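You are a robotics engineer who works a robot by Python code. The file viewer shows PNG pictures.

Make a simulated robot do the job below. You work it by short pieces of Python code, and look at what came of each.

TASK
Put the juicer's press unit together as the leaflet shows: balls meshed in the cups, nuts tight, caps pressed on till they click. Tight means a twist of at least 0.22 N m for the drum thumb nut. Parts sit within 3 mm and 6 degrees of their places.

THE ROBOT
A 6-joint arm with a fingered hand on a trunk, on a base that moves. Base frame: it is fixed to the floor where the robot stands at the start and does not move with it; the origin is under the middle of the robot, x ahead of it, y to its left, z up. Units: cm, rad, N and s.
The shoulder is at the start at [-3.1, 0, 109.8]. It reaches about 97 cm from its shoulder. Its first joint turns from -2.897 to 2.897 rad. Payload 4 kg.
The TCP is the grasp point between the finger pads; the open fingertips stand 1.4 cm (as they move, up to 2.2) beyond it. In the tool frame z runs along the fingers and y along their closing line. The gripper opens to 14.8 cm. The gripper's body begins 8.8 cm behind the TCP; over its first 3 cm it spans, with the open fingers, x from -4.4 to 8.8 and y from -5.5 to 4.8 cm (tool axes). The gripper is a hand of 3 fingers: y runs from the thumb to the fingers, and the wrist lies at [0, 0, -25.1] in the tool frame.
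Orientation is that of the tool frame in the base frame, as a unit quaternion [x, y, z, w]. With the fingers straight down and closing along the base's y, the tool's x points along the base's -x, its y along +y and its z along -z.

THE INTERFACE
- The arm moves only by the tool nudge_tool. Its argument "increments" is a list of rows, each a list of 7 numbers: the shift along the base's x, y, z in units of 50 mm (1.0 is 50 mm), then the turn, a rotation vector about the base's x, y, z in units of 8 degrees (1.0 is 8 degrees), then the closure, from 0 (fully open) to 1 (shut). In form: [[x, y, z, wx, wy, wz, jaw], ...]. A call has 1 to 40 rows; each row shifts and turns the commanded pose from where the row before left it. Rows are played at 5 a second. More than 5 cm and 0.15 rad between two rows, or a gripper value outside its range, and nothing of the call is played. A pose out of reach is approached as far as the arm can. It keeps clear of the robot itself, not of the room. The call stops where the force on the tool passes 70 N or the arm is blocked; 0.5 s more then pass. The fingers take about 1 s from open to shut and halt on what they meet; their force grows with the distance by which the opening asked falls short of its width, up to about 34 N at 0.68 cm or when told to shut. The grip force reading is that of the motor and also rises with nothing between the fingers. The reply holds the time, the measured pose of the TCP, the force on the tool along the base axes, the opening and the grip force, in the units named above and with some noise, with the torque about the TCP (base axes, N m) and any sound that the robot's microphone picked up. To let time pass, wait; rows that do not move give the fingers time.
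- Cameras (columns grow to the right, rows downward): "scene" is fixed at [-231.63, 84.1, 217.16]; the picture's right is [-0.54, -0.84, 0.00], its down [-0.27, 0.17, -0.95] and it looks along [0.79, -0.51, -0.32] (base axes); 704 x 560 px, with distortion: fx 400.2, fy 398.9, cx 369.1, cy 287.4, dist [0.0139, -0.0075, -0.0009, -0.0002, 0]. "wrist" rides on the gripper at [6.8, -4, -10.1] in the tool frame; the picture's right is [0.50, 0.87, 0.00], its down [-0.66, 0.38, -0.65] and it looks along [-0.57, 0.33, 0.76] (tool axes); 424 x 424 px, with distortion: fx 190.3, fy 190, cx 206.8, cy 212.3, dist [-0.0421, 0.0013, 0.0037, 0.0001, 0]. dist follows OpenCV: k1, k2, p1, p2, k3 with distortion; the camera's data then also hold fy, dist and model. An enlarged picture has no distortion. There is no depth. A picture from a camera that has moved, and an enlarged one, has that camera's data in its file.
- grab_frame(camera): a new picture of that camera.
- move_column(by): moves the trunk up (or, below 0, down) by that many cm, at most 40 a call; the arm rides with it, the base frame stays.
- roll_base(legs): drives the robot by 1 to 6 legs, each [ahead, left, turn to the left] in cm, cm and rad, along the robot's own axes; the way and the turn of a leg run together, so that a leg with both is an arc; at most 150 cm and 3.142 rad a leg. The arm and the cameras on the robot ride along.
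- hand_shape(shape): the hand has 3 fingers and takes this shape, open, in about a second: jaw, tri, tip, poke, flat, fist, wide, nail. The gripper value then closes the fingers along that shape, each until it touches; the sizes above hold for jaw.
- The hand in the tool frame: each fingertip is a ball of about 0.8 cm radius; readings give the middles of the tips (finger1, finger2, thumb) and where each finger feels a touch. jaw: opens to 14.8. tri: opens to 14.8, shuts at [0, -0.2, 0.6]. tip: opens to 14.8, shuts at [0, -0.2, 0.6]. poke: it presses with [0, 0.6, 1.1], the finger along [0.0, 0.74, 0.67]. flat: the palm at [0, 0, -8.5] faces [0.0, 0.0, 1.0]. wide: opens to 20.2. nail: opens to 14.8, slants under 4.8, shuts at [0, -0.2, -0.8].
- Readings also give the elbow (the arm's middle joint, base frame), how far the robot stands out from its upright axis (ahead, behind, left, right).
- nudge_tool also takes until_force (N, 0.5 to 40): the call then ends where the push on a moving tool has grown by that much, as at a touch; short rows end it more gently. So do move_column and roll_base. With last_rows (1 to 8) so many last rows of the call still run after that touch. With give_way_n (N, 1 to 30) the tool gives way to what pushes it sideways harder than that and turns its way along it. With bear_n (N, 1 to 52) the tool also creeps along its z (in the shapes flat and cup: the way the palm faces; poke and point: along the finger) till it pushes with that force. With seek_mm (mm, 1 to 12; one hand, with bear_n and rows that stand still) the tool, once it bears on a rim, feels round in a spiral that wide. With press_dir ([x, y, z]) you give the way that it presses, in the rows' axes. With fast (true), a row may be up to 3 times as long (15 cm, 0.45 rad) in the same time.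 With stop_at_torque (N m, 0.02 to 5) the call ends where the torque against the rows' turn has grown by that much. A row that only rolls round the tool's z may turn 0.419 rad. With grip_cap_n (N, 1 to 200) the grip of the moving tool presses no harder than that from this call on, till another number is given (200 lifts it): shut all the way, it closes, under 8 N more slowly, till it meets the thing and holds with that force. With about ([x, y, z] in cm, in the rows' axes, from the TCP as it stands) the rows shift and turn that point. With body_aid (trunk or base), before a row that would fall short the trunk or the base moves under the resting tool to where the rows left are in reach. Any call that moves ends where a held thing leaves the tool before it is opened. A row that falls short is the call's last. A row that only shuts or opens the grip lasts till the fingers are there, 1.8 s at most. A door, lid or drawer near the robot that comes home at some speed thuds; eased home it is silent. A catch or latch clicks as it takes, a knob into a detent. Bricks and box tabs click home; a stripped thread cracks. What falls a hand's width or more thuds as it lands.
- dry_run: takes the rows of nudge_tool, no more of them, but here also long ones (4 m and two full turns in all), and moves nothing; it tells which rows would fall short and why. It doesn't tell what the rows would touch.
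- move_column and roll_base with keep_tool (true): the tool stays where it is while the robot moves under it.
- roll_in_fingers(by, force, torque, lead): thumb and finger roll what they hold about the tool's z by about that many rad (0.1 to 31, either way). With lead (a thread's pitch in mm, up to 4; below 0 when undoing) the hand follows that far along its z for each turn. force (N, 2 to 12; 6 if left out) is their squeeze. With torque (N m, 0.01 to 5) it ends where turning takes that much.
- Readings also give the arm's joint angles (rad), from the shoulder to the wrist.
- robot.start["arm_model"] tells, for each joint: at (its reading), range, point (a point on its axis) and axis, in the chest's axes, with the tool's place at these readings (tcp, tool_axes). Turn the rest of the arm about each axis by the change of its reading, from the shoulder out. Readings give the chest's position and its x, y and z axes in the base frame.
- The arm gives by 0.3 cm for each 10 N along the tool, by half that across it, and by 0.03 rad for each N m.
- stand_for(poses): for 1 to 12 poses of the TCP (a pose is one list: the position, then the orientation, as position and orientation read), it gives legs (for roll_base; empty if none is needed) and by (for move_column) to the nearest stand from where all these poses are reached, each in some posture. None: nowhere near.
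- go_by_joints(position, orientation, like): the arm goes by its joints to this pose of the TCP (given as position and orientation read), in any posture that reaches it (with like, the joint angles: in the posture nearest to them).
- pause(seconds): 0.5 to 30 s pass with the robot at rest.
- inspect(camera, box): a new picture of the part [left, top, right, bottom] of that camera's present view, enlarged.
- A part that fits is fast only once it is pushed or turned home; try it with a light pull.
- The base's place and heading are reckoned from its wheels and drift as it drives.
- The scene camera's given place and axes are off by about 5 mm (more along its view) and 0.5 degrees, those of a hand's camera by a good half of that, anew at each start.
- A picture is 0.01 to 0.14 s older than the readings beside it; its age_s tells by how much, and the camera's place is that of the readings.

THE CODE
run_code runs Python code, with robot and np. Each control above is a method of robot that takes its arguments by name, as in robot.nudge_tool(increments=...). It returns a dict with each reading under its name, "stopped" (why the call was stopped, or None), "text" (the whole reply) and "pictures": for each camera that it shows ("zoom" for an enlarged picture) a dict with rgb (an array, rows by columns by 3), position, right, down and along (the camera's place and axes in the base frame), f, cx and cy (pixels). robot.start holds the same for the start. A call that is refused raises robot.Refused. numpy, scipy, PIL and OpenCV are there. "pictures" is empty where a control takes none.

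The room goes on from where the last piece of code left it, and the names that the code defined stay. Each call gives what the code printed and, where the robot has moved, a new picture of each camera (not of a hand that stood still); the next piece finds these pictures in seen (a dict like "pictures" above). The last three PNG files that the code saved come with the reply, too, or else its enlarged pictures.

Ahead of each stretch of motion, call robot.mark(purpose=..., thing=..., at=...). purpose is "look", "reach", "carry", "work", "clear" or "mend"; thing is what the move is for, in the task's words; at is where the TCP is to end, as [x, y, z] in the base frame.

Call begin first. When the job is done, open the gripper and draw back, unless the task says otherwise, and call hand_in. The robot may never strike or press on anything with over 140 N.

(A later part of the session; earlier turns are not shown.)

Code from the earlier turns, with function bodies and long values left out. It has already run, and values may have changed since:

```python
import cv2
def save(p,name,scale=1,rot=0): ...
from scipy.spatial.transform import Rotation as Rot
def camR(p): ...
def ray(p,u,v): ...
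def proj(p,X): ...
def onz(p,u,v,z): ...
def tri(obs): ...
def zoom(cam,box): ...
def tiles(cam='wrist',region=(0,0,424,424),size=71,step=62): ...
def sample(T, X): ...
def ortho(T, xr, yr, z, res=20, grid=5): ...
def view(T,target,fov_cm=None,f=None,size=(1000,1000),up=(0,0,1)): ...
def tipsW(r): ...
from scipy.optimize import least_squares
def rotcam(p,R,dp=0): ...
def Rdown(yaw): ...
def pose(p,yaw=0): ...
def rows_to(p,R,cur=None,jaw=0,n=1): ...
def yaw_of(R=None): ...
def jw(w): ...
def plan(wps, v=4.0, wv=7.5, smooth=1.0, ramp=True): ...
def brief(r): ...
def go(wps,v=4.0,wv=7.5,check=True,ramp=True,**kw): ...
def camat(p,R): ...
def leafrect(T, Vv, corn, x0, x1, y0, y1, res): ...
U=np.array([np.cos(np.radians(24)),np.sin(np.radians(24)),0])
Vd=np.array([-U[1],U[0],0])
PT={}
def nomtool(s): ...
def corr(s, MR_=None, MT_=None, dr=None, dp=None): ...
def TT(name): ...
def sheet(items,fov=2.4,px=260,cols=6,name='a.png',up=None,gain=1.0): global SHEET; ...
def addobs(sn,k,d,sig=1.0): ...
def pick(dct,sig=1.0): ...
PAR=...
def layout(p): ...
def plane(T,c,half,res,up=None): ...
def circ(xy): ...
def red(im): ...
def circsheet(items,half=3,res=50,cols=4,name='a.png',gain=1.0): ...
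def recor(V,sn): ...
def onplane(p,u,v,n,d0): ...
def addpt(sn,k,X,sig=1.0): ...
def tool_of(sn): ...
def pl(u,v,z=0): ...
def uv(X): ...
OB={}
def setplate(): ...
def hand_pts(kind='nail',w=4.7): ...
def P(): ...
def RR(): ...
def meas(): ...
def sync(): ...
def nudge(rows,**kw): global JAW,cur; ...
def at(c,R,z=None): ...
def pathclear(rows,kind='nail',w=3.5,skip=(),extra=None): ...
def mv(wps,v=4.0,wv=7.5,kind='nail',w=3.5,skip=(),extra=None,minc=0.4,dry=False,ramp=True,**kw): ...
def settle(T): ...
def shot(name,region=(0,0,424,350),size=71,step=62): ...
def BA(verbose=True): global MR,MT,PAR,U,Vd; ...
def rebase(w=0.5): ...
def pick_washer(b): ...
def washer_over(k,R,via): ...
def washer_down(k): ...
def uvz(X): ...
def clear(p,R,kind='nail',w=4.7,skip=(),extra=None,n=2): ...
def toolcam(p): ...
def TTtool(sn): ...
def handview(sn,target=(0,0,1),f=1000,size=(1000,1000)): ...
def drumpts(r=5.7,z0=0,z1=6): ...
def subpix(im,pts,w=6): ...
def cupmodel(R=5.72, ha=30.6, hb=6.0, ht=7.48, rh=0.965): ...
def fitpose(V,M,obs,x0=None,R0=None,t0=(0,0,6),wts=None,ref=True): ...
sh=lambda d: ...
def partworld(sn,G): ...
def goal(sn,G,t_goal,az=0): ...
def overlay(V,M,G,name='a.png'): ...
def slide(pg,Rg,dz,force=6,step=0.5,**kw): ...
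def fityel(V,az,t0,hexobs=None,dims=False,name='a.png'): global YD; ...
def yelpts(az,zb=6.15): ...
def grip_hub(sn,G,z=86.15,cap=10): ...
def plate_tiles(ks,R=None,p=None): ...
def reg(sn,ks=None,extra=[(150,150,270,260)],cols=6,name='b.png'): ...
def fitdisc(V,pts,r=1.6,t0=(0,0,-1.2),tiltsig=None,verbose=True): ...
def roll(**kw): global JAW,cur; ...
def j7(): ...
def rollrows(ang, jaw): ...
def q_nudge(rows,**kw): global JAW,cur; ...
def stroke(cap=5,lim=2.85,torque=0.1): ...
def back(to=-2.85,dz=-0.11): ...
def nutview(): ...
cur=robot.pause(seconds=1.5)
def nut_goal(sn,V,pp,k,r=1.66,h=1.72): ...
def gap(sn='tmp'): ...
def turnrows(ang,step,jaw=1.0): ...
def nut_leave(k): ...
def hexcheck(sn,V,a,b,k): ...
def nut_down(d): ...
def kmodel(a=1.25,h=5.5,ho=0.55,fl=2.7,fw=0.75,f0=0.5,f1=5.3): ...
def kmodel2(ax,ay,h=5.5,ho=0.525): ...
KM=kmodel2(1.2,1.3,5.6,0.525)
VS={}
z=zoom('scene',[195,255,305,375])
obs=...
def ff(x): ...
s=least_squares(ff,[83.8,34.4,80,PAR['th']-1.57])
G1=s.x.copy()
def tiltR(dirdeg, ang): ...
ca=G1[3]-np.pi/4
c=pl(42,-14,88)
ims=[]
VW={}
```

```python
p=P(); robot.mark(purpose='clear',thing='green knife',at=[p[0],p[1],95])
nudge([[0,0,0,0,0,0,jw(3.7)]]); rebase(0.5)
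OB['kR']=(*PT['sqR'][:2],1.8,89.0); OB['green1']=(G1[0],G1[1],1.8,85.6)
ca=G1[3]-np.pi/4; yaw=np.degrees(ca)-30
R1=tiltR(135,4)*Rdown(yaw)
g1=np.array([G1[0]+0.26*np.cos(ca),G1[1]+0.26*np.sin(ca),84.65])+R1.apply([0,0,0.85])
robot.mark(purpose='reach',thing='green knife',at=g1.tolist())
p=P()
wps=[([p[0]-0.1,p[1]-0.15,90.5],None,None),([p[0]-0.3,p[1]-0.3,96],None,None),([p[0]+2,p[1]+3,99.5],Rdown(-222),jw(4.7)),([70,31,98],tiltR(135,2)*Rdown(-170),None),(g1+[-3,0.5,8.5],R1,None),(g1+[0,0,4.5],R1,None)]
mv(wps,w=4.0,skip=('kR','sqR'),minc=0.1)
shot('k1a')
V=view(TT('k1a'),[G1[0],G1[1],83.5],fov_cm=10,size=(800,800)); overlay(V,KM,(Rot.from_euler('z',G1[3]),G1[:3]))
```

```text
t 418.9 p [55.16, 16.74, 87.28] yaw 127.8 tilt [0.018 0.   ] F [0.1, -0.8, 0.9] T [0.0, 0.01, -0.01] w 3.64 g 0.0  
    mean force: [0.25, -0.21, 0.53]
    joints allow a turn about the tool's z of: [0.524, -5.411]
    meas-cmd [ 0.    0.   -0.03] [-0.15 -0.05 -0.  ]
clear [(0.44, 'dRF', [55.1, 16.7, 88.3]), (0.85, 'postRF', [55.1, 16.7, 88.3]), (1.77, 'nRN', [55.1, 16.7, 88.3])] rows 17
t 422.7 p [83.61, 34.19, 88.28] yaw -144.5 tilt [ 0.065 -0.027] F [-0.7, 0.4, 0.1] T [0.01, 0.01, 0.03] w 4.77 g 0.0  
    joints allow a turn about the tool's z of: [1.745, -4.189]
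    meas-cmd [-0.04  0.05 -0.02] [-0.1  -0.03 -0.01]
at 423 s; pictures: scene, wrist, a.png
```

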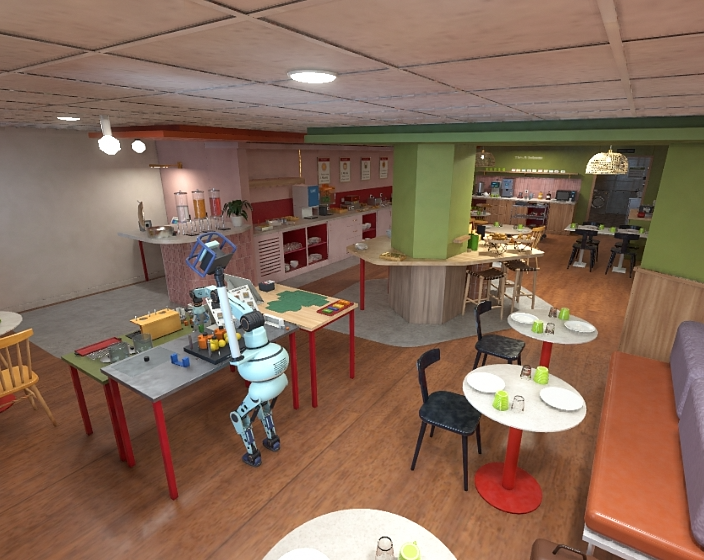

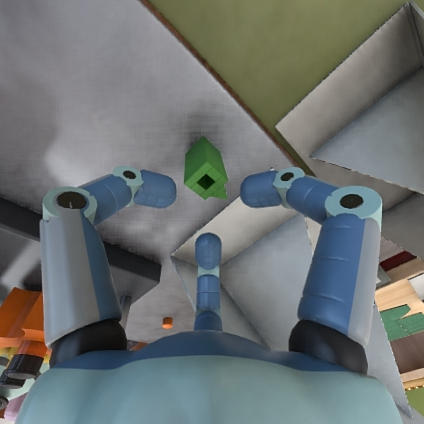

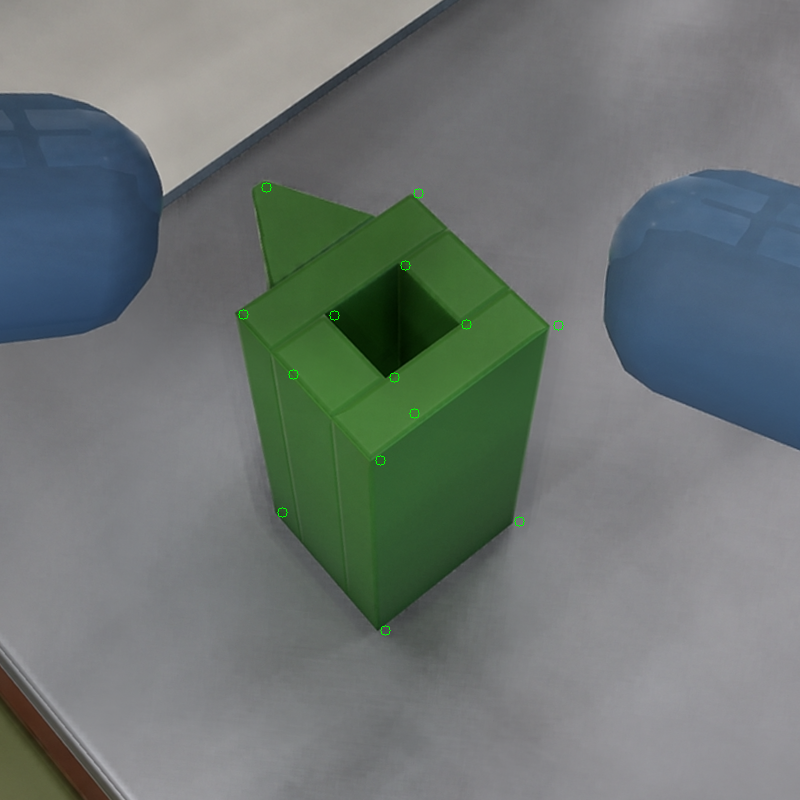

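```python
o={'tFR':(412,193),'tFL':(235,313),'tBL':(372,461),'tBR':(550,326),'hFR':(398,265),'hFL':(326,315),'hBL':(386,377),'hBR':(458,324),'bFL':(278,513),'bBL':(379,631),'bBR':(514,521)}
Gw=fitpose(V,KM,o,R0=Rot.from_euler('z',G1[3]),t0=G1[:3],ref=False)
p0,M0=tool_of('k1a'); top=Gw[1]+Gw[0].apply([0,0,4.7])
g1=top+0.26*np.array([np.cos(ca),np.sin(ca),0])+R1.apply([0,0,0.85])+(P()-p0); print(g1,P(),p0)
mv([(g1,None,None)],v=2.2,w=4.7,skip=('green1',),until_force=5)
nudge([[0,0,0,0,0,0,1.0]],grip_cap_n=7)
print(cur['fingertips'],cur['touch'])
shot('k1b',[(120,110,300,270)])
V=handview('k1b',(0,0,1.5),f=1400,size=(900,1000)); save(V['rgb'],'a.png')
```

```text
rot deg [-0.14  0.11 -0.2 ] [0.11 0.11 0.16] t [83.769 34.39  79.837] [0.01  0.016 0.034] res {'tFR': [-0.6, 0.1], 'tFL': [0.3, 0.8], 'tBL': [-1.0, -0.2], 'tBR': [0.2, -0.6], 'hFR': [-0.0, -0.4], 'hFL': [0.5, -0.1], 'hBL': [0.3, 0.1], 'hBR': [0.3, 0.3], 'bFL': [-1.0, -0.7], 'bBL': [0.7, -0.5], 'bBR': [0.2, 1.0]}
[83.74648762 34.16032142 83.8921286 ] [83.64656657 34.14138653 88.30207056] [83.63059487 34.10868928 88.09884489]
clear [(2.61, 'leaf', [83.7, 34.1, 87.9]), (13.25, 'plate', [83.7, 34.2, 83.9]), (17.07, 'pinFR', [83.7, 34.2, 83.9])] rows 4
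t 424.8 p [83.69, 34.28, 83.91] yaw -144.5 tilt [ 0.068 -0.029] F [-0.6, 0.2, 0.2] T [-0.01, 0.02, -0.02] w 4.77 g 0.1  
    joints allow a turn about the tool's z of: [1.745, -4.189]
    meas-cmd [-0.06  0.12  0.02] [-0.17 -0.17 -0.01]
t 426.5 p [83.67, 34.28, 83.92] yaw -144.5 tilt [ 0.068 -0.029] F [0.4, 0.3, 0.1] T [0.0, 0.0, 0.01] w 2.61 g 5.8  
    mean force: [0.05, -0.04, 0.12]
    touch: [[1.01, 0.71, -0.95], [-1.39, 0.42, -0.49], [-0.43, -1.73, -0.35]]
    joints allow a turn about the tool's z of: [1.745, -4.189]
    meas-cmd [-0.08  0.12  0.03] [-0.17 -0.17 -0.01]
[[1.62, 1.04, -0.87], [-1.8, 1.06, -0.77], [0.01, -2.31, -0.82]] [[1.01, 0.71, -0.95], [-1.39, 0.42, -0.49], [-0.43, -1.73, -0.35]]
at 426 s; pictures: scene, wrist, a.png
```

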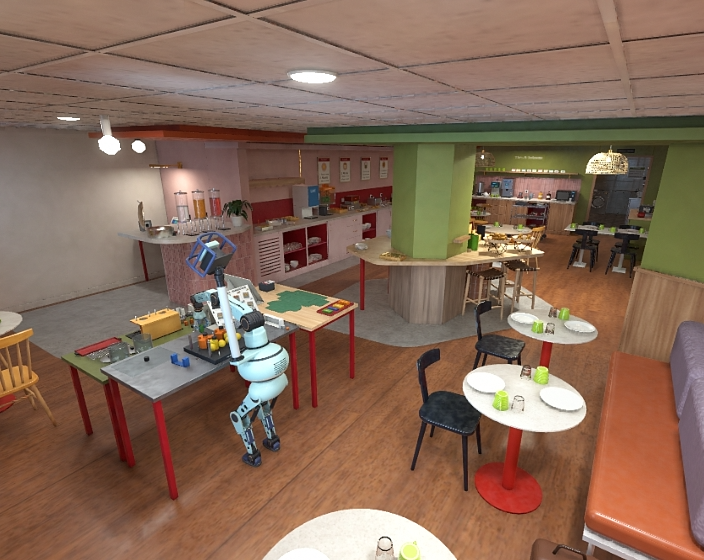

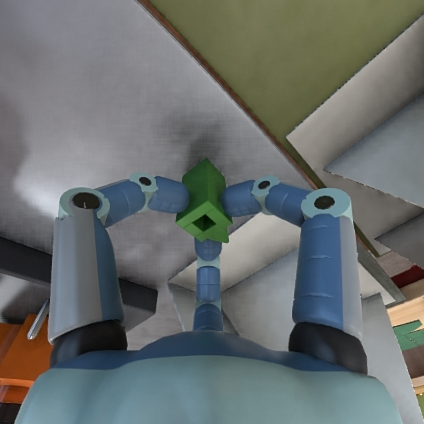

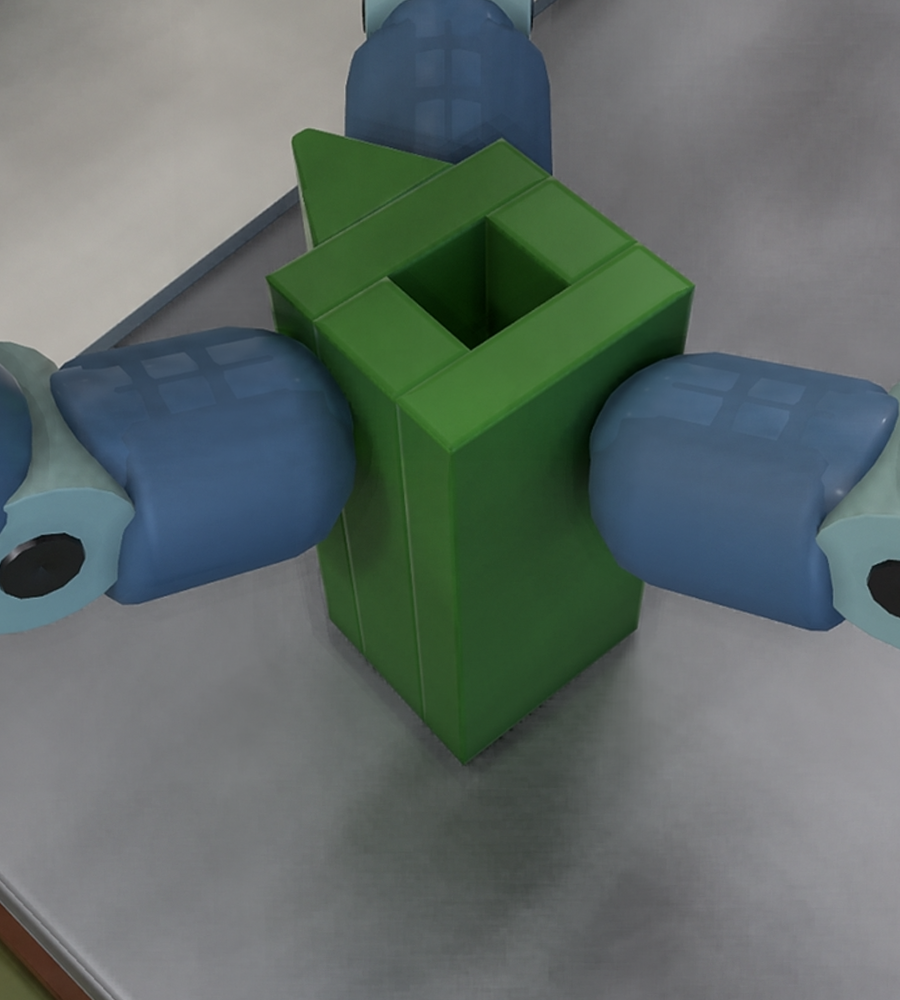

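```python
o={'tFR':(503,138),'tFL':(266,277),'tBL':(452,455),'tBR':(695,286),'hFR':(487,216),'hFL':(386,277),'hBL':(470,350),'hBR':(571,283),'bFL':(331,619),'bBL':(465,765),'bBR':(638,628)}
p,M=tool_of('k1b'); Rk1=Rot.from_matrix(M).inv()*Rot.from_euler('z',G1[3])
G=fitpose(V,KM,o,R0=Rk1,t0=(0,0,3.8),ref=False)
pg,Rg=goal('k1b',G,[*PT['sqL'][:2],88.5],az=-90)
del OB['green1']
kex=np.array([[*(G[0].apply([0.2,0,z])+G[1]),1.8] for z in(1.7,2.7,3.7,4.7)])
print(clear(pg-[0,0,5.1],Rg,'nail',2.7,skip=('sqL',),n=3),clear(pg-[0,0,5.1],Rg,'nail',3.6,skip=('sqL',),n=3))
robot.mark(purpose='carry',thing='green knife',at=(pg-[0,0,5.1]).tolist())
p=P()
wps=[(p+[-0.3,0.2,3],None,None),(p+[-5,3,8.5],None,None),(pl(14,5,99.6),Rg,None),(pl(5,12.5,99.4),None,None),(pg+[0.3,-0.3,4],None,None),(pg,Rg,None)]
mv(wps,v=2.4,w=3.0,skip=('plate',),extra=kex,minc=0.3)
reg('k1c',extra=[(150,110,270,260)])
V=handview('k1c',(0,0,1.5),f=1400,size=(900,1000)); save(V['rgb'],'a.png')
```

```text
rot deg [ 1.97 -1.92 -5.34] [0.11 0.11 0.16] t [-0.074 -0.404  3.757] [0.014 0.01  0.02 ] res {'tFR': [-0.6, -1.2], 'tFL': [-1.3, 0.4], 'tBL': [-1.2, -1.8], 'tBR': [1.4, -0.9], 'hFR': [-1.3, 1.5], 'hFL': [2.9, -0.0], 'hBL': [1.4, -0.1], 'hBR': [-1.4, 2.5], 'bFL': [-0.5, -0.6], 'bBL': [-0.3, 0.3], 'bBR': [0.8, -0.2]}
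k1b tool [83.68 34.13 83.78] part origin [83.649 34.313 80.006] uv [ 35.169 -10.199] az(plate) -98.33 axis tilt deg (U,V) [-1.78  2.1 ]
delta [-40.08   9.94   8.48] [1.04 2.55 8.29]
[(0.38, 'dLF'), (0.45, 'postLF'), (1.06, 'dLN0')] [(0.35, 'postLF'), (0.39, 'dLF'), (0.91, 'dLN0')]
clear [(0.93, 'dLF', [43.7, 44.1, 92.7]), (1.12, 'sqL', [43.7, 44.1, 92.4]), (1.52, 'postLF', [43.7, 44.1, 92.4])] rows 24
t 431.8 p [43.61, 44.27, 92.42] yaw -136.1 tilt [0.023 0.003] F [0.6, 0.2, -0.4] T [-0.01, 0.02, 0.01] w 2.45 g 6.9  
    touch: [[1.06, 0.56, -0.85], [-1.59, 0.46, -0.43], [-0.39, -1.78, -0.38]]
    joints allow a turn about the tool's z of: [1.222, -4.712]
    meas-cmd [-0.05  0.17  0.04] [ 0.21 -0.02  0.08]
at 432 s; pictures: scene, wrist, b.png, a.png
```

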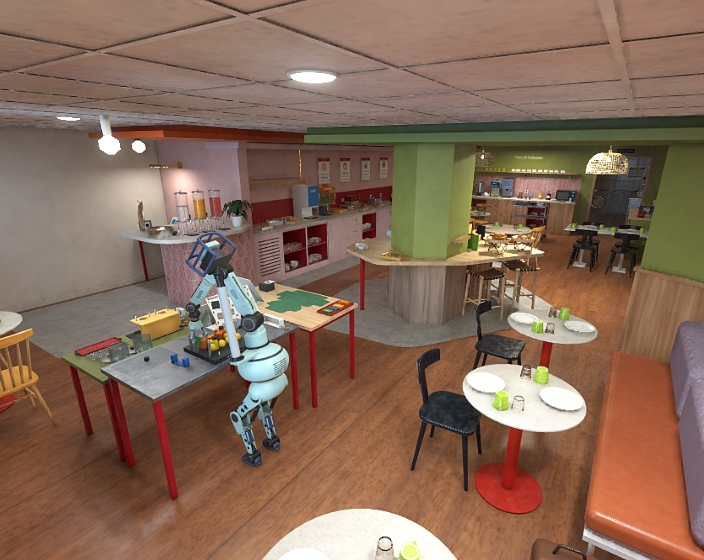

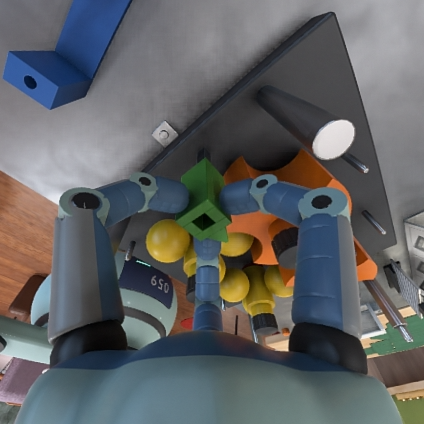

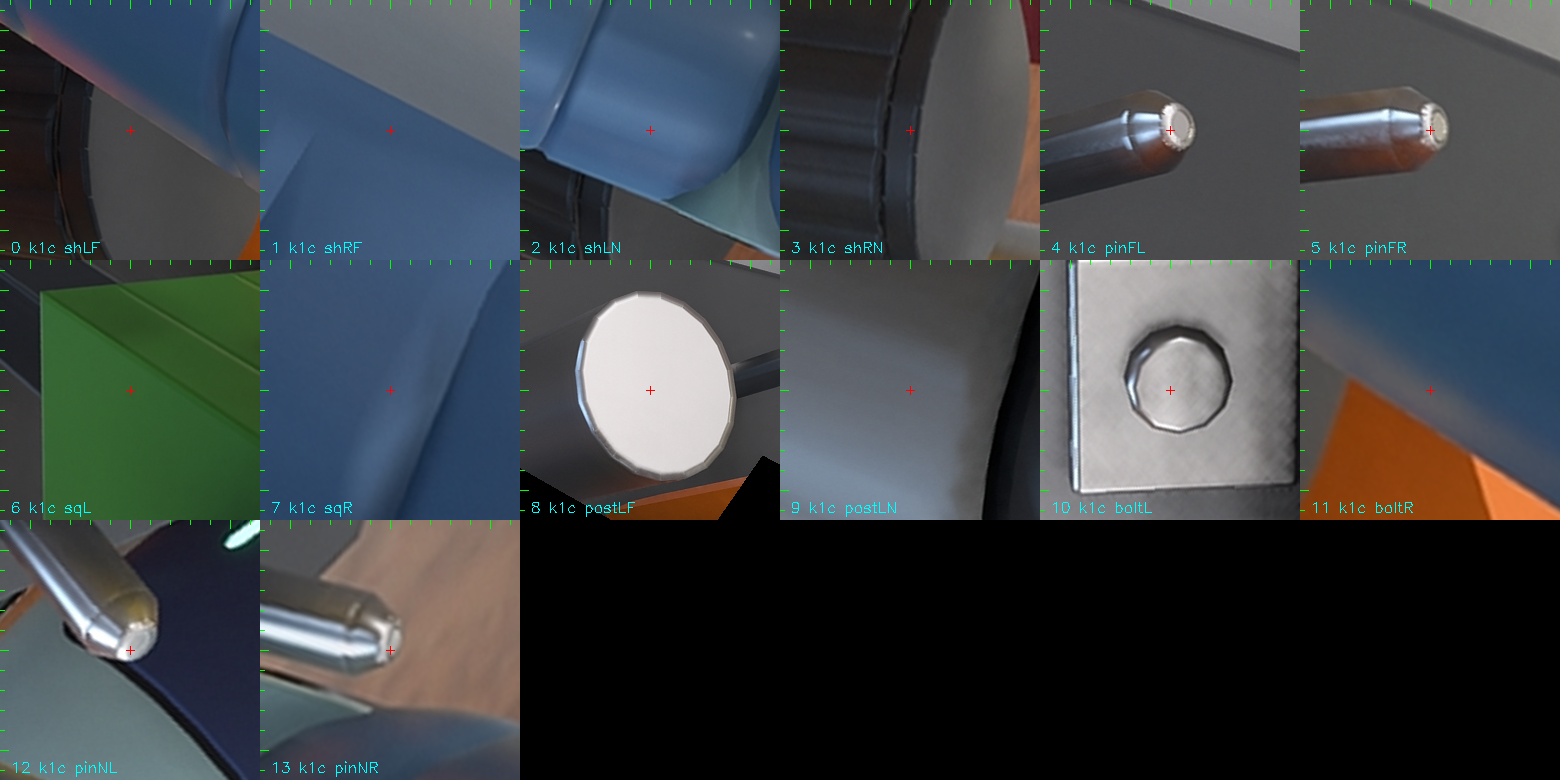

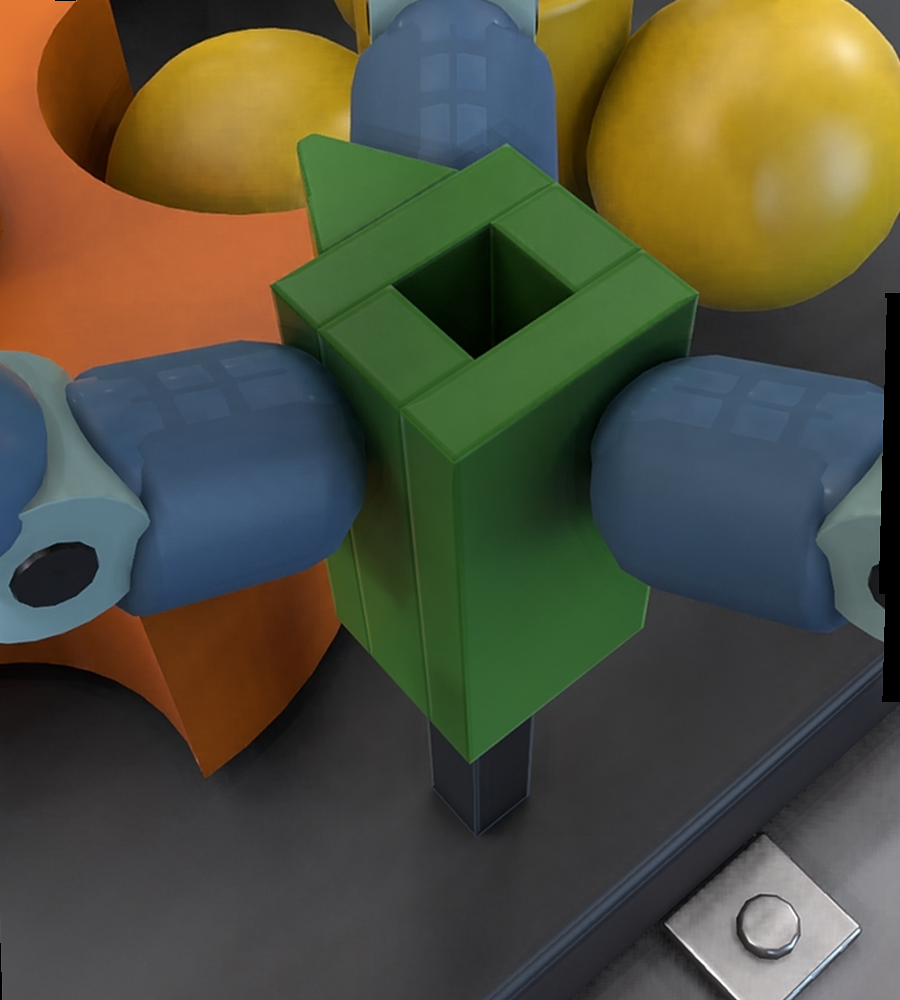

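```python
shot('k1full')
pick({4:(1180,124),5:(1437,124),8:(657,386),10:(1180,382),12:(140,641),13:(393,639)})
BA(False)
o={'tFR':(507,144),'tFL':(271,286),'tBL':(457,464),'tBR':(699,294),'hFR':(492,224),'hFL':(391,286),'hBL':(475,358),'hBR':(574,291),'bFL':(337,620),'bBL':(470,765),'bBR':(645,628)}
G=fitpose(V,KM,o,R0=G[0],t0=G[1],ref=False)
p,M=tool_of('k1c'); W=dict(rotcam(V,M),position=p+M@V['position'])
pb=[onz(W,*q,83.4) for q in((433,789),(478,836),(529,796))]; print([uv(x).round(3) for x in pb],uv((pb[0]+pb[2])/2),uv(PT['sqL']))
pg,Rg=goal('k1c',G,[*PT['sqL'][:2],87.7],az=-90)
print(clear(pg-[0,0,4.3],Rg,'nail',2.7,skip=('sqL',),n=3))
```

```text
MR deg [ 0.29 -0.07  0.34] [0.02 0.03 0.06] MT [ 0.337 -0.096 -0.078] [0.019 0.019 0.059] rms 0.018 worst [(0.045, ('s0', 'sqR')), (0.055, ('s0', 'pinFL')), (0.073, ('s0', 'postRF'))]
x0,y0,th 47.336 29.652 23.46 [0.019 0.018 0.001]
rot deg [-0.62 -0.23 -0.08] [0.1  0.1  0.15] t [-0.139 -0.447  3.828] [0.013 0.01  0.019] res {'tFR': [-0.4, -0.8], 'tFL': [-0.9, 0.0], 'tBL': [-1.4, -1.2], 'tBR': [1.1, -1.3], 'hFR': [-1.9, 0.9], 'hFL': [2.7, -0.7], 'hBL': [1.0, 0.6], 'hBR': [-0.3, 2.5], 'bFL': [0.2, -0.9], 'bBL': [0.8, 0.8], 'bBR': [-0.9, 0.0]}
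[array([ 2.712, 14.553]), array([ 2.676, 15.521]), array([ 1.718, 15.54 ])] [ 2.21496705 15.04639546] [ 2.2060026  15.01601182]
k1c tool [43.62 44.21 92.34] part origin [43.293 44.446 88.502] uv [ 2.182 15.181] az(plate) -90.12 axis tilt deg (U,V) [ 0.75 -0.22]
delta [ 0.04 -0.15 -0.8 ] [ 0.1  -0.77  0.12]
[(0.33, 'dLF'), (0.6, 'postLF'), (0.94, 'dLN0')]
at 432 s; pictures: 1845_zoom.png, 1846_zoom.png, 1847_zoom.png
```

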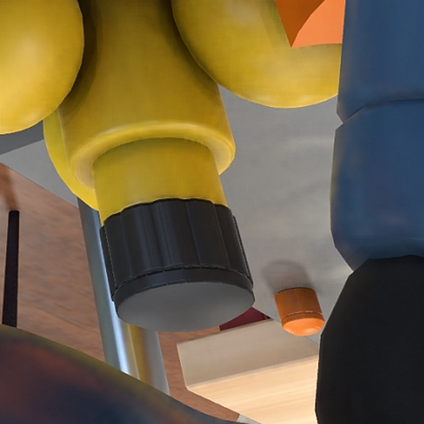

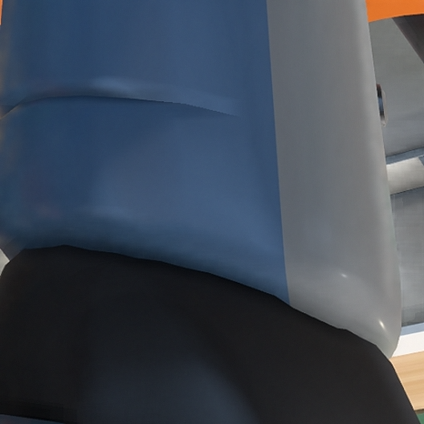

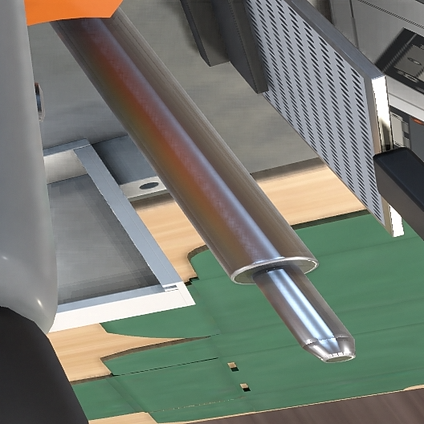

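```python
rows=plan([(pg,Rg,None)],v=1.0,ramp=False)+[[0,0,-0.25/5,0,0,0,1.0]]*4+[[0,0,-0.45/5,0,0,0,1.0]]*7+[[0,0,-0.2/5,0,0,0,1.0]]*4
nudge(rows,until_force=4)
shot('k1d')
V=handview('k1d',(0,0,1.5),f=1400,size=(900,1000)); save(V['rgb'],'a.png')
```

```text
t 435.4 p [43.63, 44.02, 87.18] yaw -136.2 tilt [0.033 0.003] F [0.2, -1.2, -0.1] T [-0.03, 0.0, 0.01] w 2.54 g 6.0 STOP stopped in row 15: the force on the tool changed by as much as was asked; the commanded pose now lies on the row's line, as far along as the tool got
    touch: [[1.03, 0.61, -0.82], [-1.47, 0.58, -0.38], [-0.35, -1.71, -0.37]]
    joints allow a turn about the tool's z of: [1.222, -4.712]
    stopped in row 15: the force on the tool changed by as much as was asked; the commanded pose now lies on the row's line, as far along as the tool got
at 435 s; pictures: scene, wrist, a.png
```

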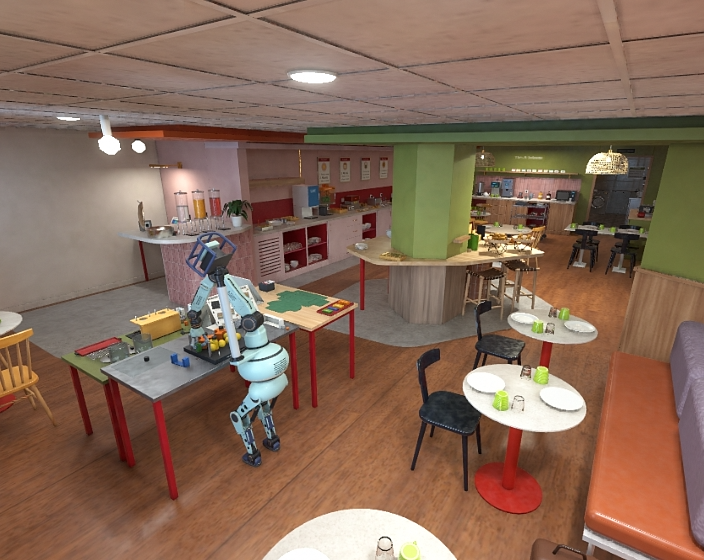

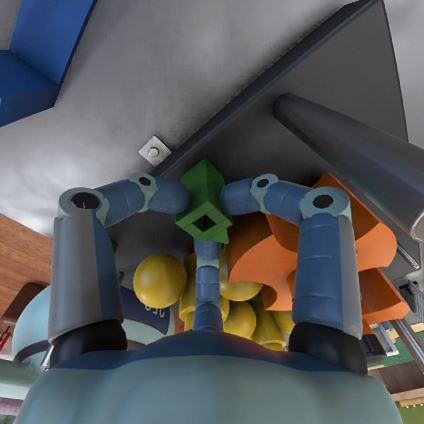

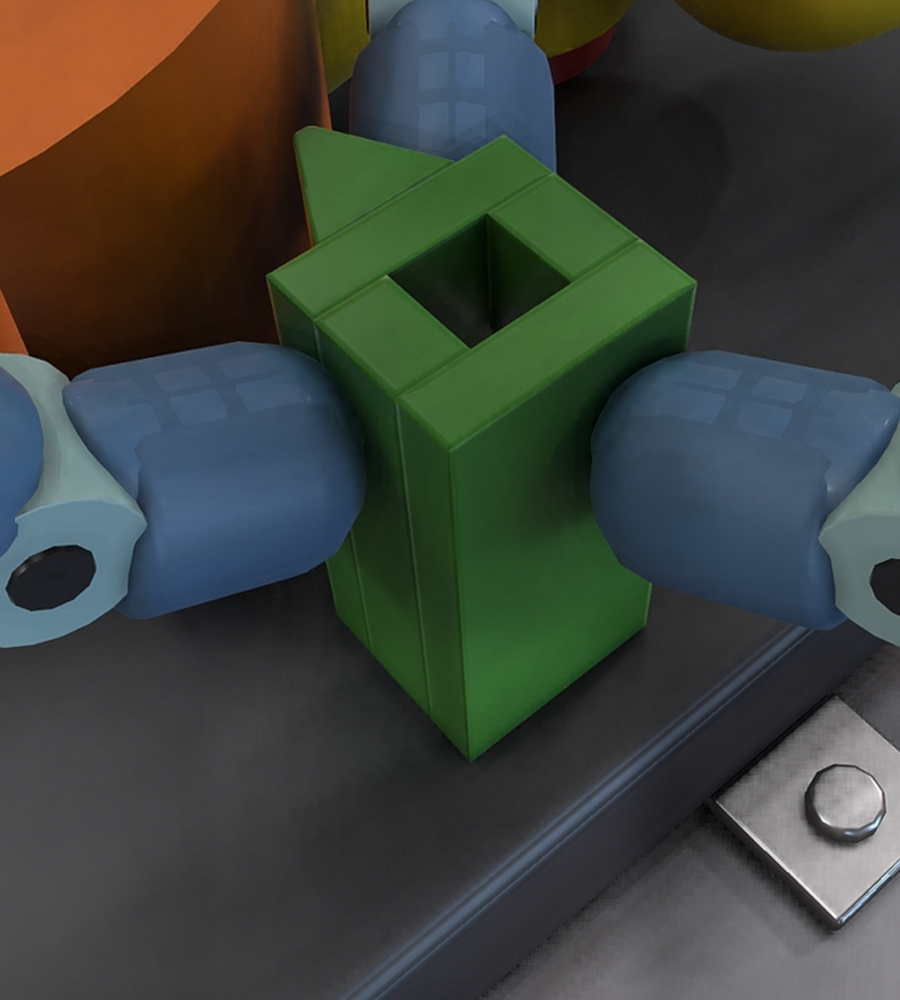

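```python
O=pl(19.9,-17,80.2); e=(15.1*U+np.array([0,0,26.2]))/30.24
def leaf(sn,b0,b1,a0,a1,res):
    b=b0+np.arange(int((b1-b0)*res))/res; a=a1-np.arange(int((a1-a0)*res))/res
    X=O+a[:,None,None]*e-b[None,:,None]*Vd
    return sample(TT(sn),X)
ims=[]
for sn in ['s2','s3','s0','n4a','n4b','s5']:
    im=leaf(sn,0,42.2,0,30.3,12); cv2.putText(im,sn,(5,15),0,.5,(255,0,0),1); ims.append(im)
save(np.vstack([np.hstack(ims[i:i+3]) for i in range(0,len(ims),3)]),'a.png')
```

```text
at 435 s; pictures: a.png
```

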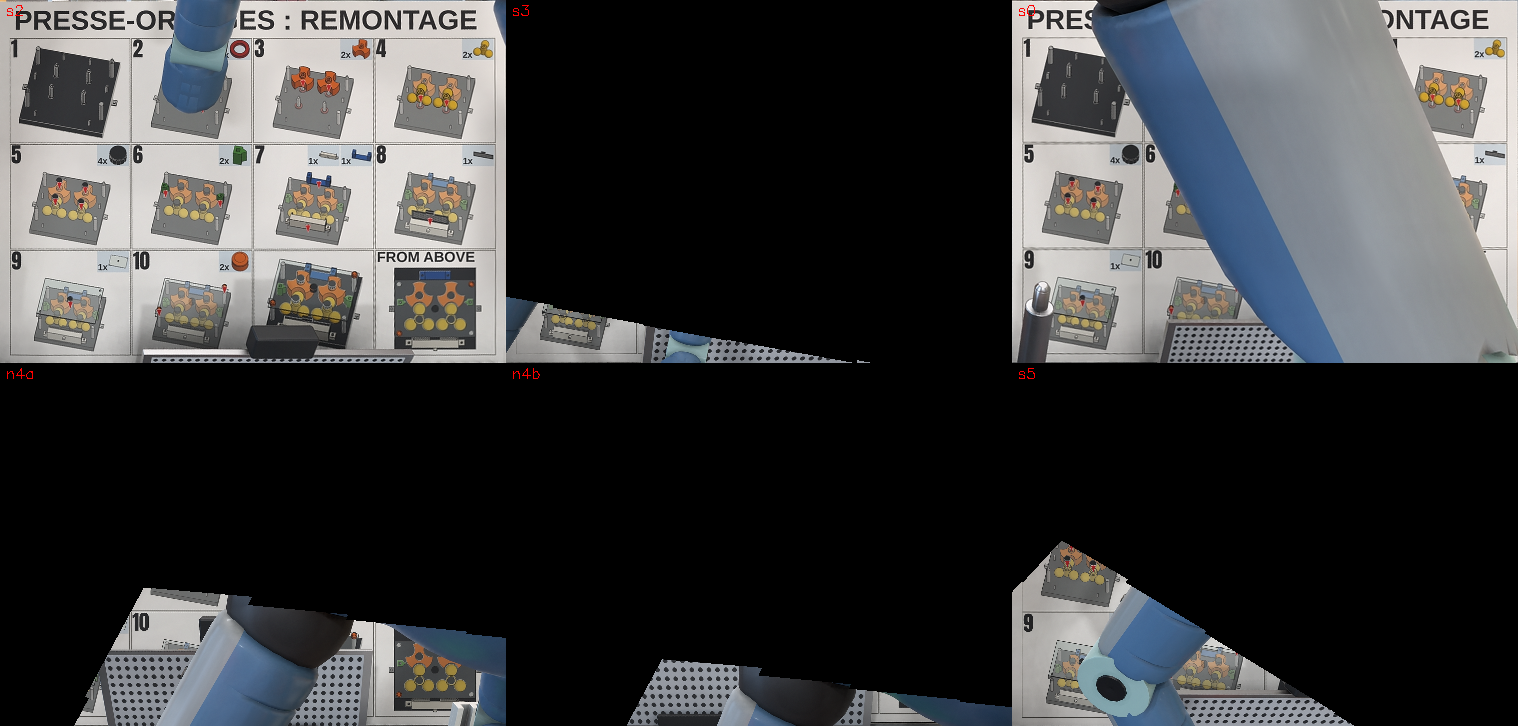

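```python
save(leaf('s2',20.8,41.6,0.3,18.6,65),'a.png')
c=np.array([37.6,57.8,83])
ims=[];VS={}
for sn in ['k1full','s11','s15','s17','s1','g2']:
    v=view(TT(sn),c,fov_cm=19,size=(640,520)); VS[sn]=v; im=v['rgb'].copy(); cv2.putText(im,sn+' '+str(uvz(v['position']).round(0)),(5,15),0,.5,(255,0,0),1); ims.append(im)
save(np.vstack([np.hstack(ims[i:i+2]) for i in range(0,len(ims),2)]),'b.png')
```

```text
at 435 s; pictures: a.png, b.png
```

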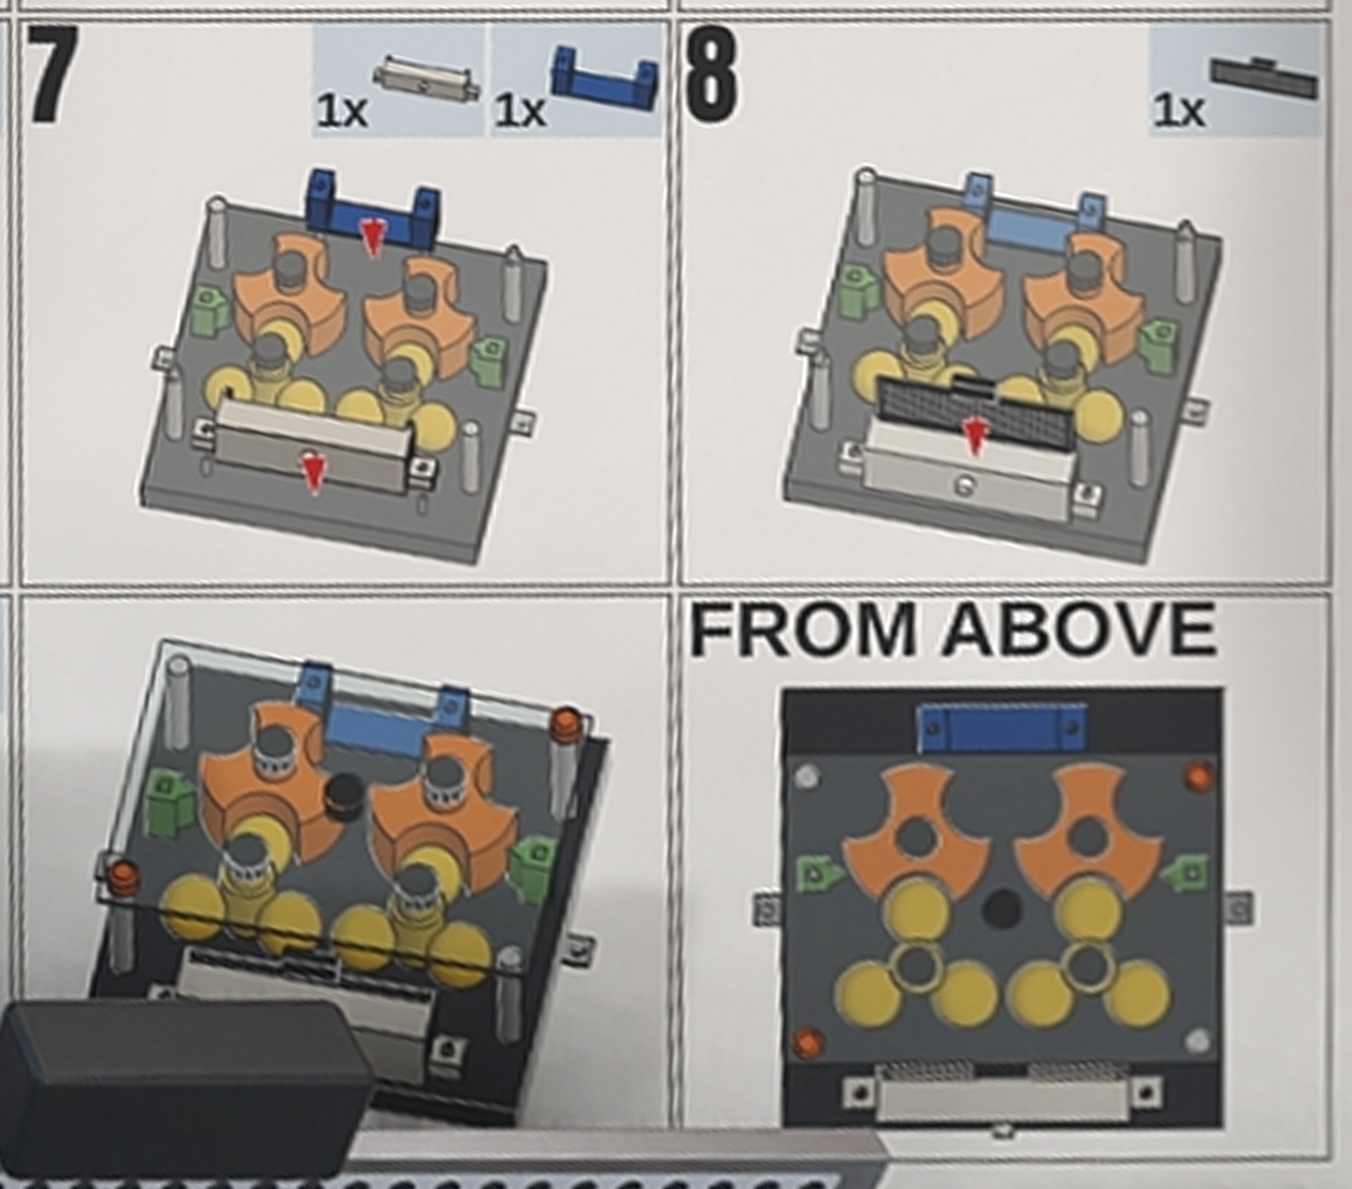

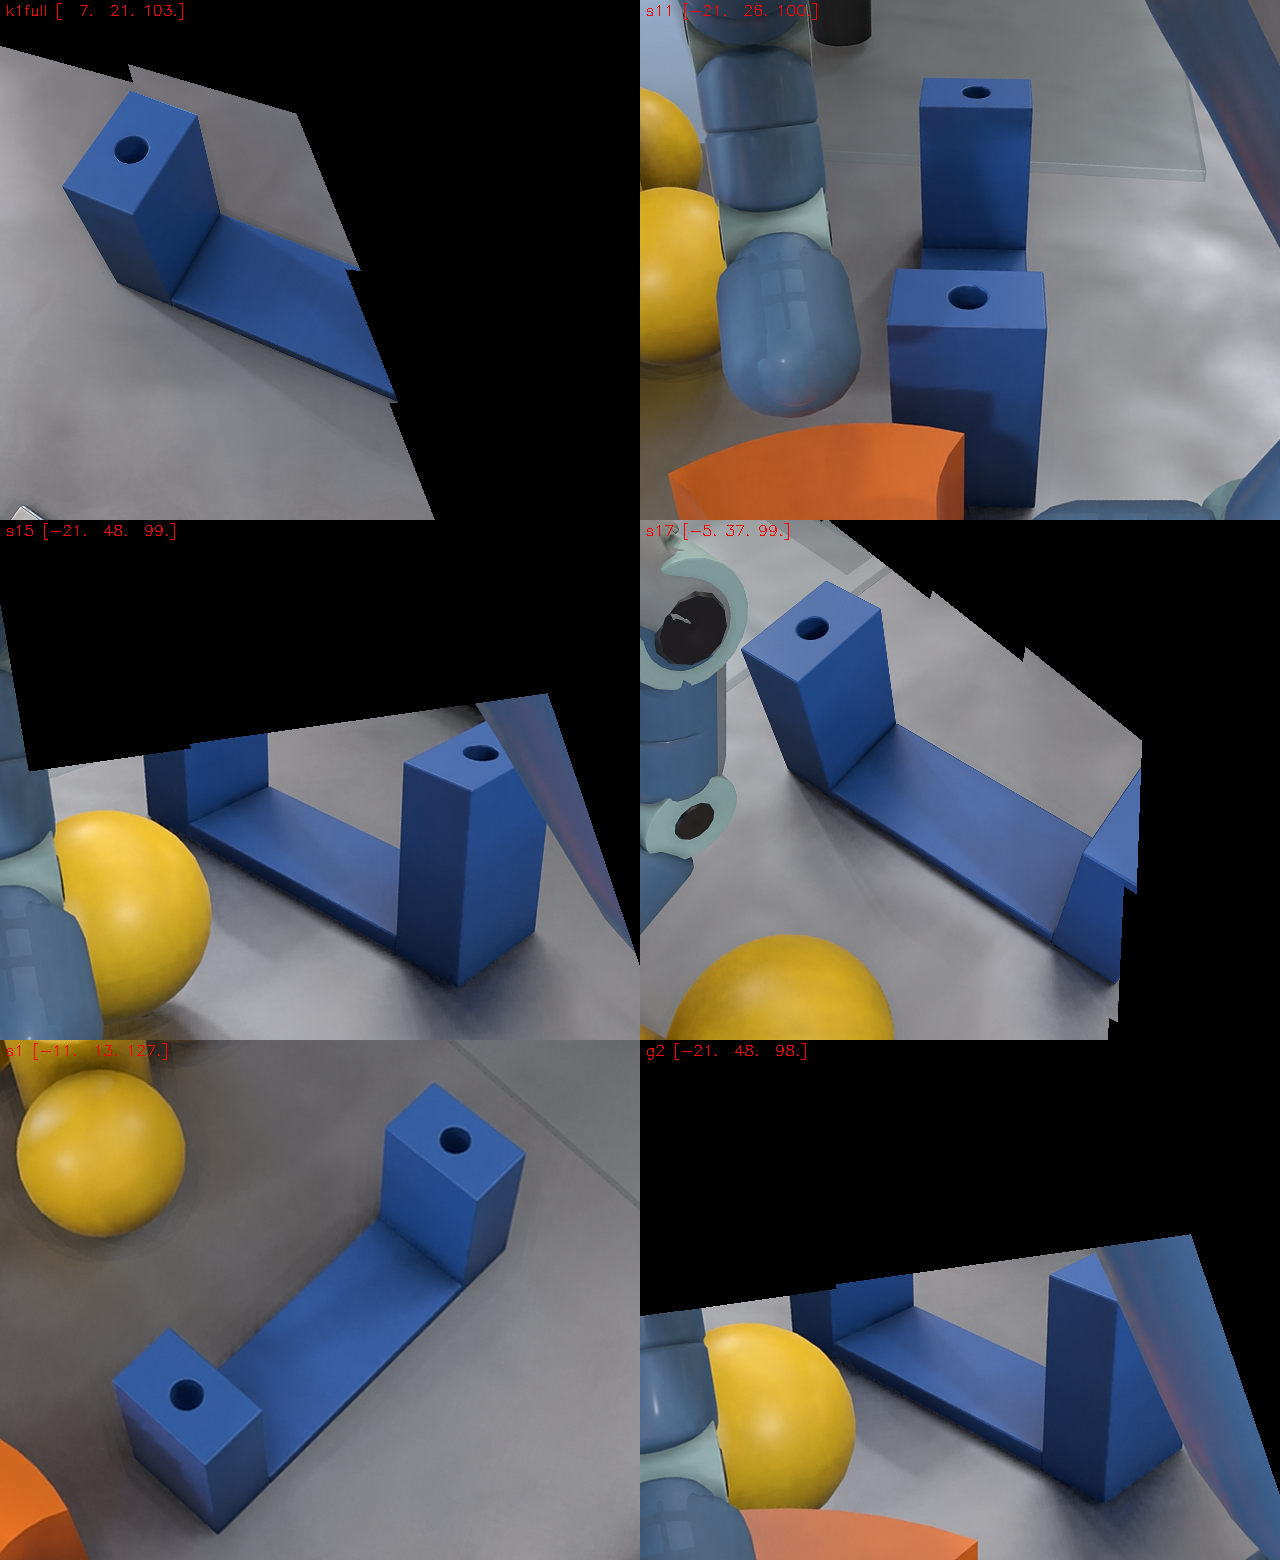

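```python
def bmodel(xo=6.6,xi=4.4,w=1.8,h=6.0,xh=5.5,t=0.4):
    M={}
    for sx,n in((1,'F'),(-1,'N')):
        M['h'+n]=[sx*xh,0,h]; M['p'+n]=[sx*xh,0,0]
        for sy,m in((1,'L'),(-1,'R')):
            M['to'+n+m]=[sx*xo,sy*w,h];M['ti'+n+m]=[sx*xi,sy*w,h];M['bo'+n+m]=[sx*xo,sy*w,0];M['fi'+n+m]=[sx*xi,sy*w,t];M['bi'+n+m]=[sx*xi,sy*w,0]
    return {k:np.array(v,float) for k,v in M.items()}
def sh(d,dx,dy): return {k:(u-dx,v-dy) for k,(u,v) in d.items()}
obs=[(VS['k1full'],{'hN':(131,150),'toNL':(131,91),'tiNL':(198,116),'tiNR':(133,215),'toNR':(62,187),'boNR':(118,282),'fiNL':(220,214),'fiNR':(172,299)},1),
(VS['s11'],sh({'hF':(976,92),'toFL':(922,78),'toFR':(1031,80),'tiFL':(919,107),'tiFR':(1032,108),'hN':(968,297),'tiNL':(895,269),'tiNR':(1044,272),'toNL':(887,327),'toNR':(1047,329),'boNR':(1035,508),'fiFL':(922,249),'fiFR':(1026,250)},640,0),1),
(VS['s15'],sh({'hN':(481,753),'tiNL':(403,764),'toNL':(471,792),'boNL':(458,987),'boNR':(535,932),'fiFR':(268,787),'fiFL':(190,822)},0,520),1),
(VS['s17'],sh({'hF':(812,628),'toFR':(827,581),'tiFR':(881,608),'tiFL':(796,682),'toFL':(741,650),'boFL':(789,768),'fiFR':(896,723),'fiFL':(833,789),'tiNL':(1084,853)},640,520),1),
(VS['s1'],sh({'hF':(455,1140),'hN':(187,1394),'toFL':(434,1083),'toFR':(526,1154),'tiFR':(478,1201),'tiFL':(386,1128),'tiNL':(168,1328),'toNL':(112,1382),'toNR':(205,1464),'tiNR':(263,1409),'boNR':(218,1534),'boFR':(505,1249)},0,1040),0.5)]
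def ff(x):
    M=bmodel(*x[4:10]); R=Rot.from_euler('z',x[3]); e=[]
    for i,(V_,o_,w) in enumerate(obs):
        for k,q in o_.items(): e+=list(w*(proj(V_,R.apply(M[k])+x[:3]+x[10+3*i:13+3*i])-q))
    return np.r_[e,x[10:]/0.1]
s=least_squares(ff,[37.6,57.8,80,0.55,6.6,4.4,1.8,6,5.5,.4]+[0]*15); print(s.x.round(3),uvz(s.x[:3]),np.degrees(s.x[3]-PAR['th']),np.abs(s.fun).max())
BR=s.x.copy()
```

```text
[ 3.7715e+01  5.7525e+01  7.9836e+01  5.3700e-01  6.5950e+00  4.4320e+00
  1.7850e+00  5.9660e+00  5.5260e+00  5.4300e-01  3.4000e-02  5.0000e-03
 -2.0000e-03 -2.0000e-02 -8.3000e-02  6.2000e-02  4.0000e-02  4.7000e-02
 -7.9000e-02 -5.3000e-02 -1.2000e-02  3.6000e-02 -2.0000e-03  4.3000e-02
 -1.7000e-02] [ 2.27 29.4  79.84] 7.301155373092553 2.081736900803321
at 435 s; pictures: none, as the robot has not moved
```

```python
BM=bmodel(6.6,4.4,1.8,6.0,5.5,0.5)
p=P(); robot.mark(purpose='clear',thing='green knife',at=[p[0],p[1],95])
nudge([[0,0,0,0,0,0,jw(3.6)]]); rebase(0.5)
OB['kL']=(*PT['sqL'][:2],1.8,89.0); OB['blue']=(BR[0],BR[1],BR[3],6.6,1.8,86.0)
Rb=Rot.from_euler('z',BR[3]); gb=np.array([BR[0],BR[1],0])+Rb.apply([-5.5,0.43,84.3]); yb=np.degrees(BR[3])+90+240-30-360
print(gb,yb)
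robot.mark(purpose='reach',thing='blue bracket',at=gb.tolist())
p=P()
wps=[([p[0]-0.15,p[1]+0.1,90.5],None,None),([p[0]-0.4,p[1]+0.5,95],None,None),([p[0]-1.5,p[1]+3.5,97.5],Rdown(-120),jw(4.8)),([gb[0]+2,gb[1],96],Rdown(-55),None),([gb[0],gb[1],91.5],Rdown(yb),None)]
mv(wps,w=4.0,skip=('kL','sqL'),minc=0.1)
print(clear(P(),RR(),'jaw',14.8,n=3))
```

```text
t 436.5 p [43.63, 44.02, 87.19] yaw -136.2 tilt [0.033 0.003] F [0.4, 0.3, 0.8] T [0.02, 0.01, 0.01] w 3.49 g 0.0  
    mean force: [-0.11, 0.0, -0.09]
    joints allow a turn about the tool's z of: [1.222, -4.712]
    meas-cmd [0.   0.   0.01] [0. 0. 0.]
[32.76867156 55.08080819 84.3       ] -29.234464938093197
clear [(0.41, 'postLF', [43.5, 44.1, 89.1]), (0.48, 'dLF', [43.6, 44.0, 88.2]), (1.14, 'dLN0', [43.6, 44.0, 88.2])] rows 18
t 440.5 p [32.75, 55.1, 91.45] yaw -29.1 tilt [0.003 0.003] F [0.1, 0.5, -0.2] T [0.02, 0.01, -0.01] w 4.84 g 0.1  
    joints allow a turn about the tool's z of: [2.793, -3.142]
    meas-cmd [-0.02  0.02 -0.05] [ 0.19 -0.17  0.16]
[(4.34, 'blue'), (6.95, 'postLN'), (8.64, 'kL')]
at 440 s; pictures: scene, wrist
```

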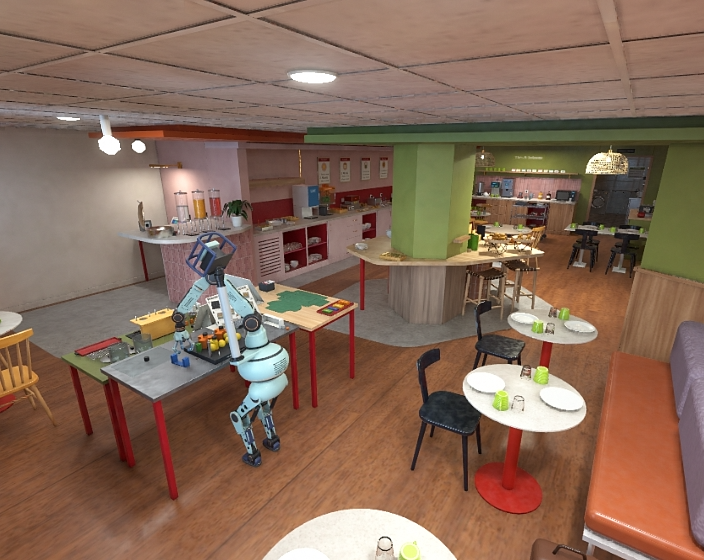

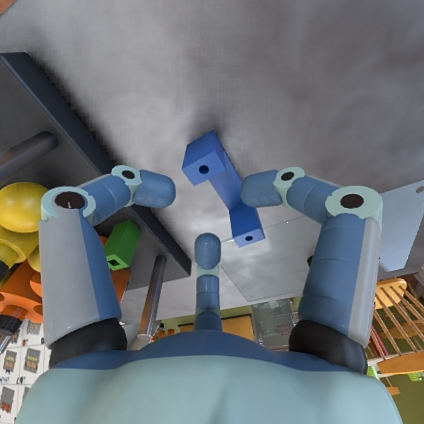

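```python
shot('b0')
cur=robot.hand_shape(shape='jaw'); JAW=0.0; brief(cur)
shot('b1')
V=view(TT('b1'),[BR[0]-1,BR[1]-0.5,83.5],fov_cm=16,size=(1000,1000)); overlay(V,BM,(Rb,BR[:3]))
```

```text
t 441.4 p [32.77, 55.12, 91.47] yaw -29.2 tilt [0.003 0.003] F [-0.6, -0.4, -0.4] T [0.02, 0.0, 0.03] w 14.28 g 0.2
at 441 s; pictures: scene, wrist, a.png
```

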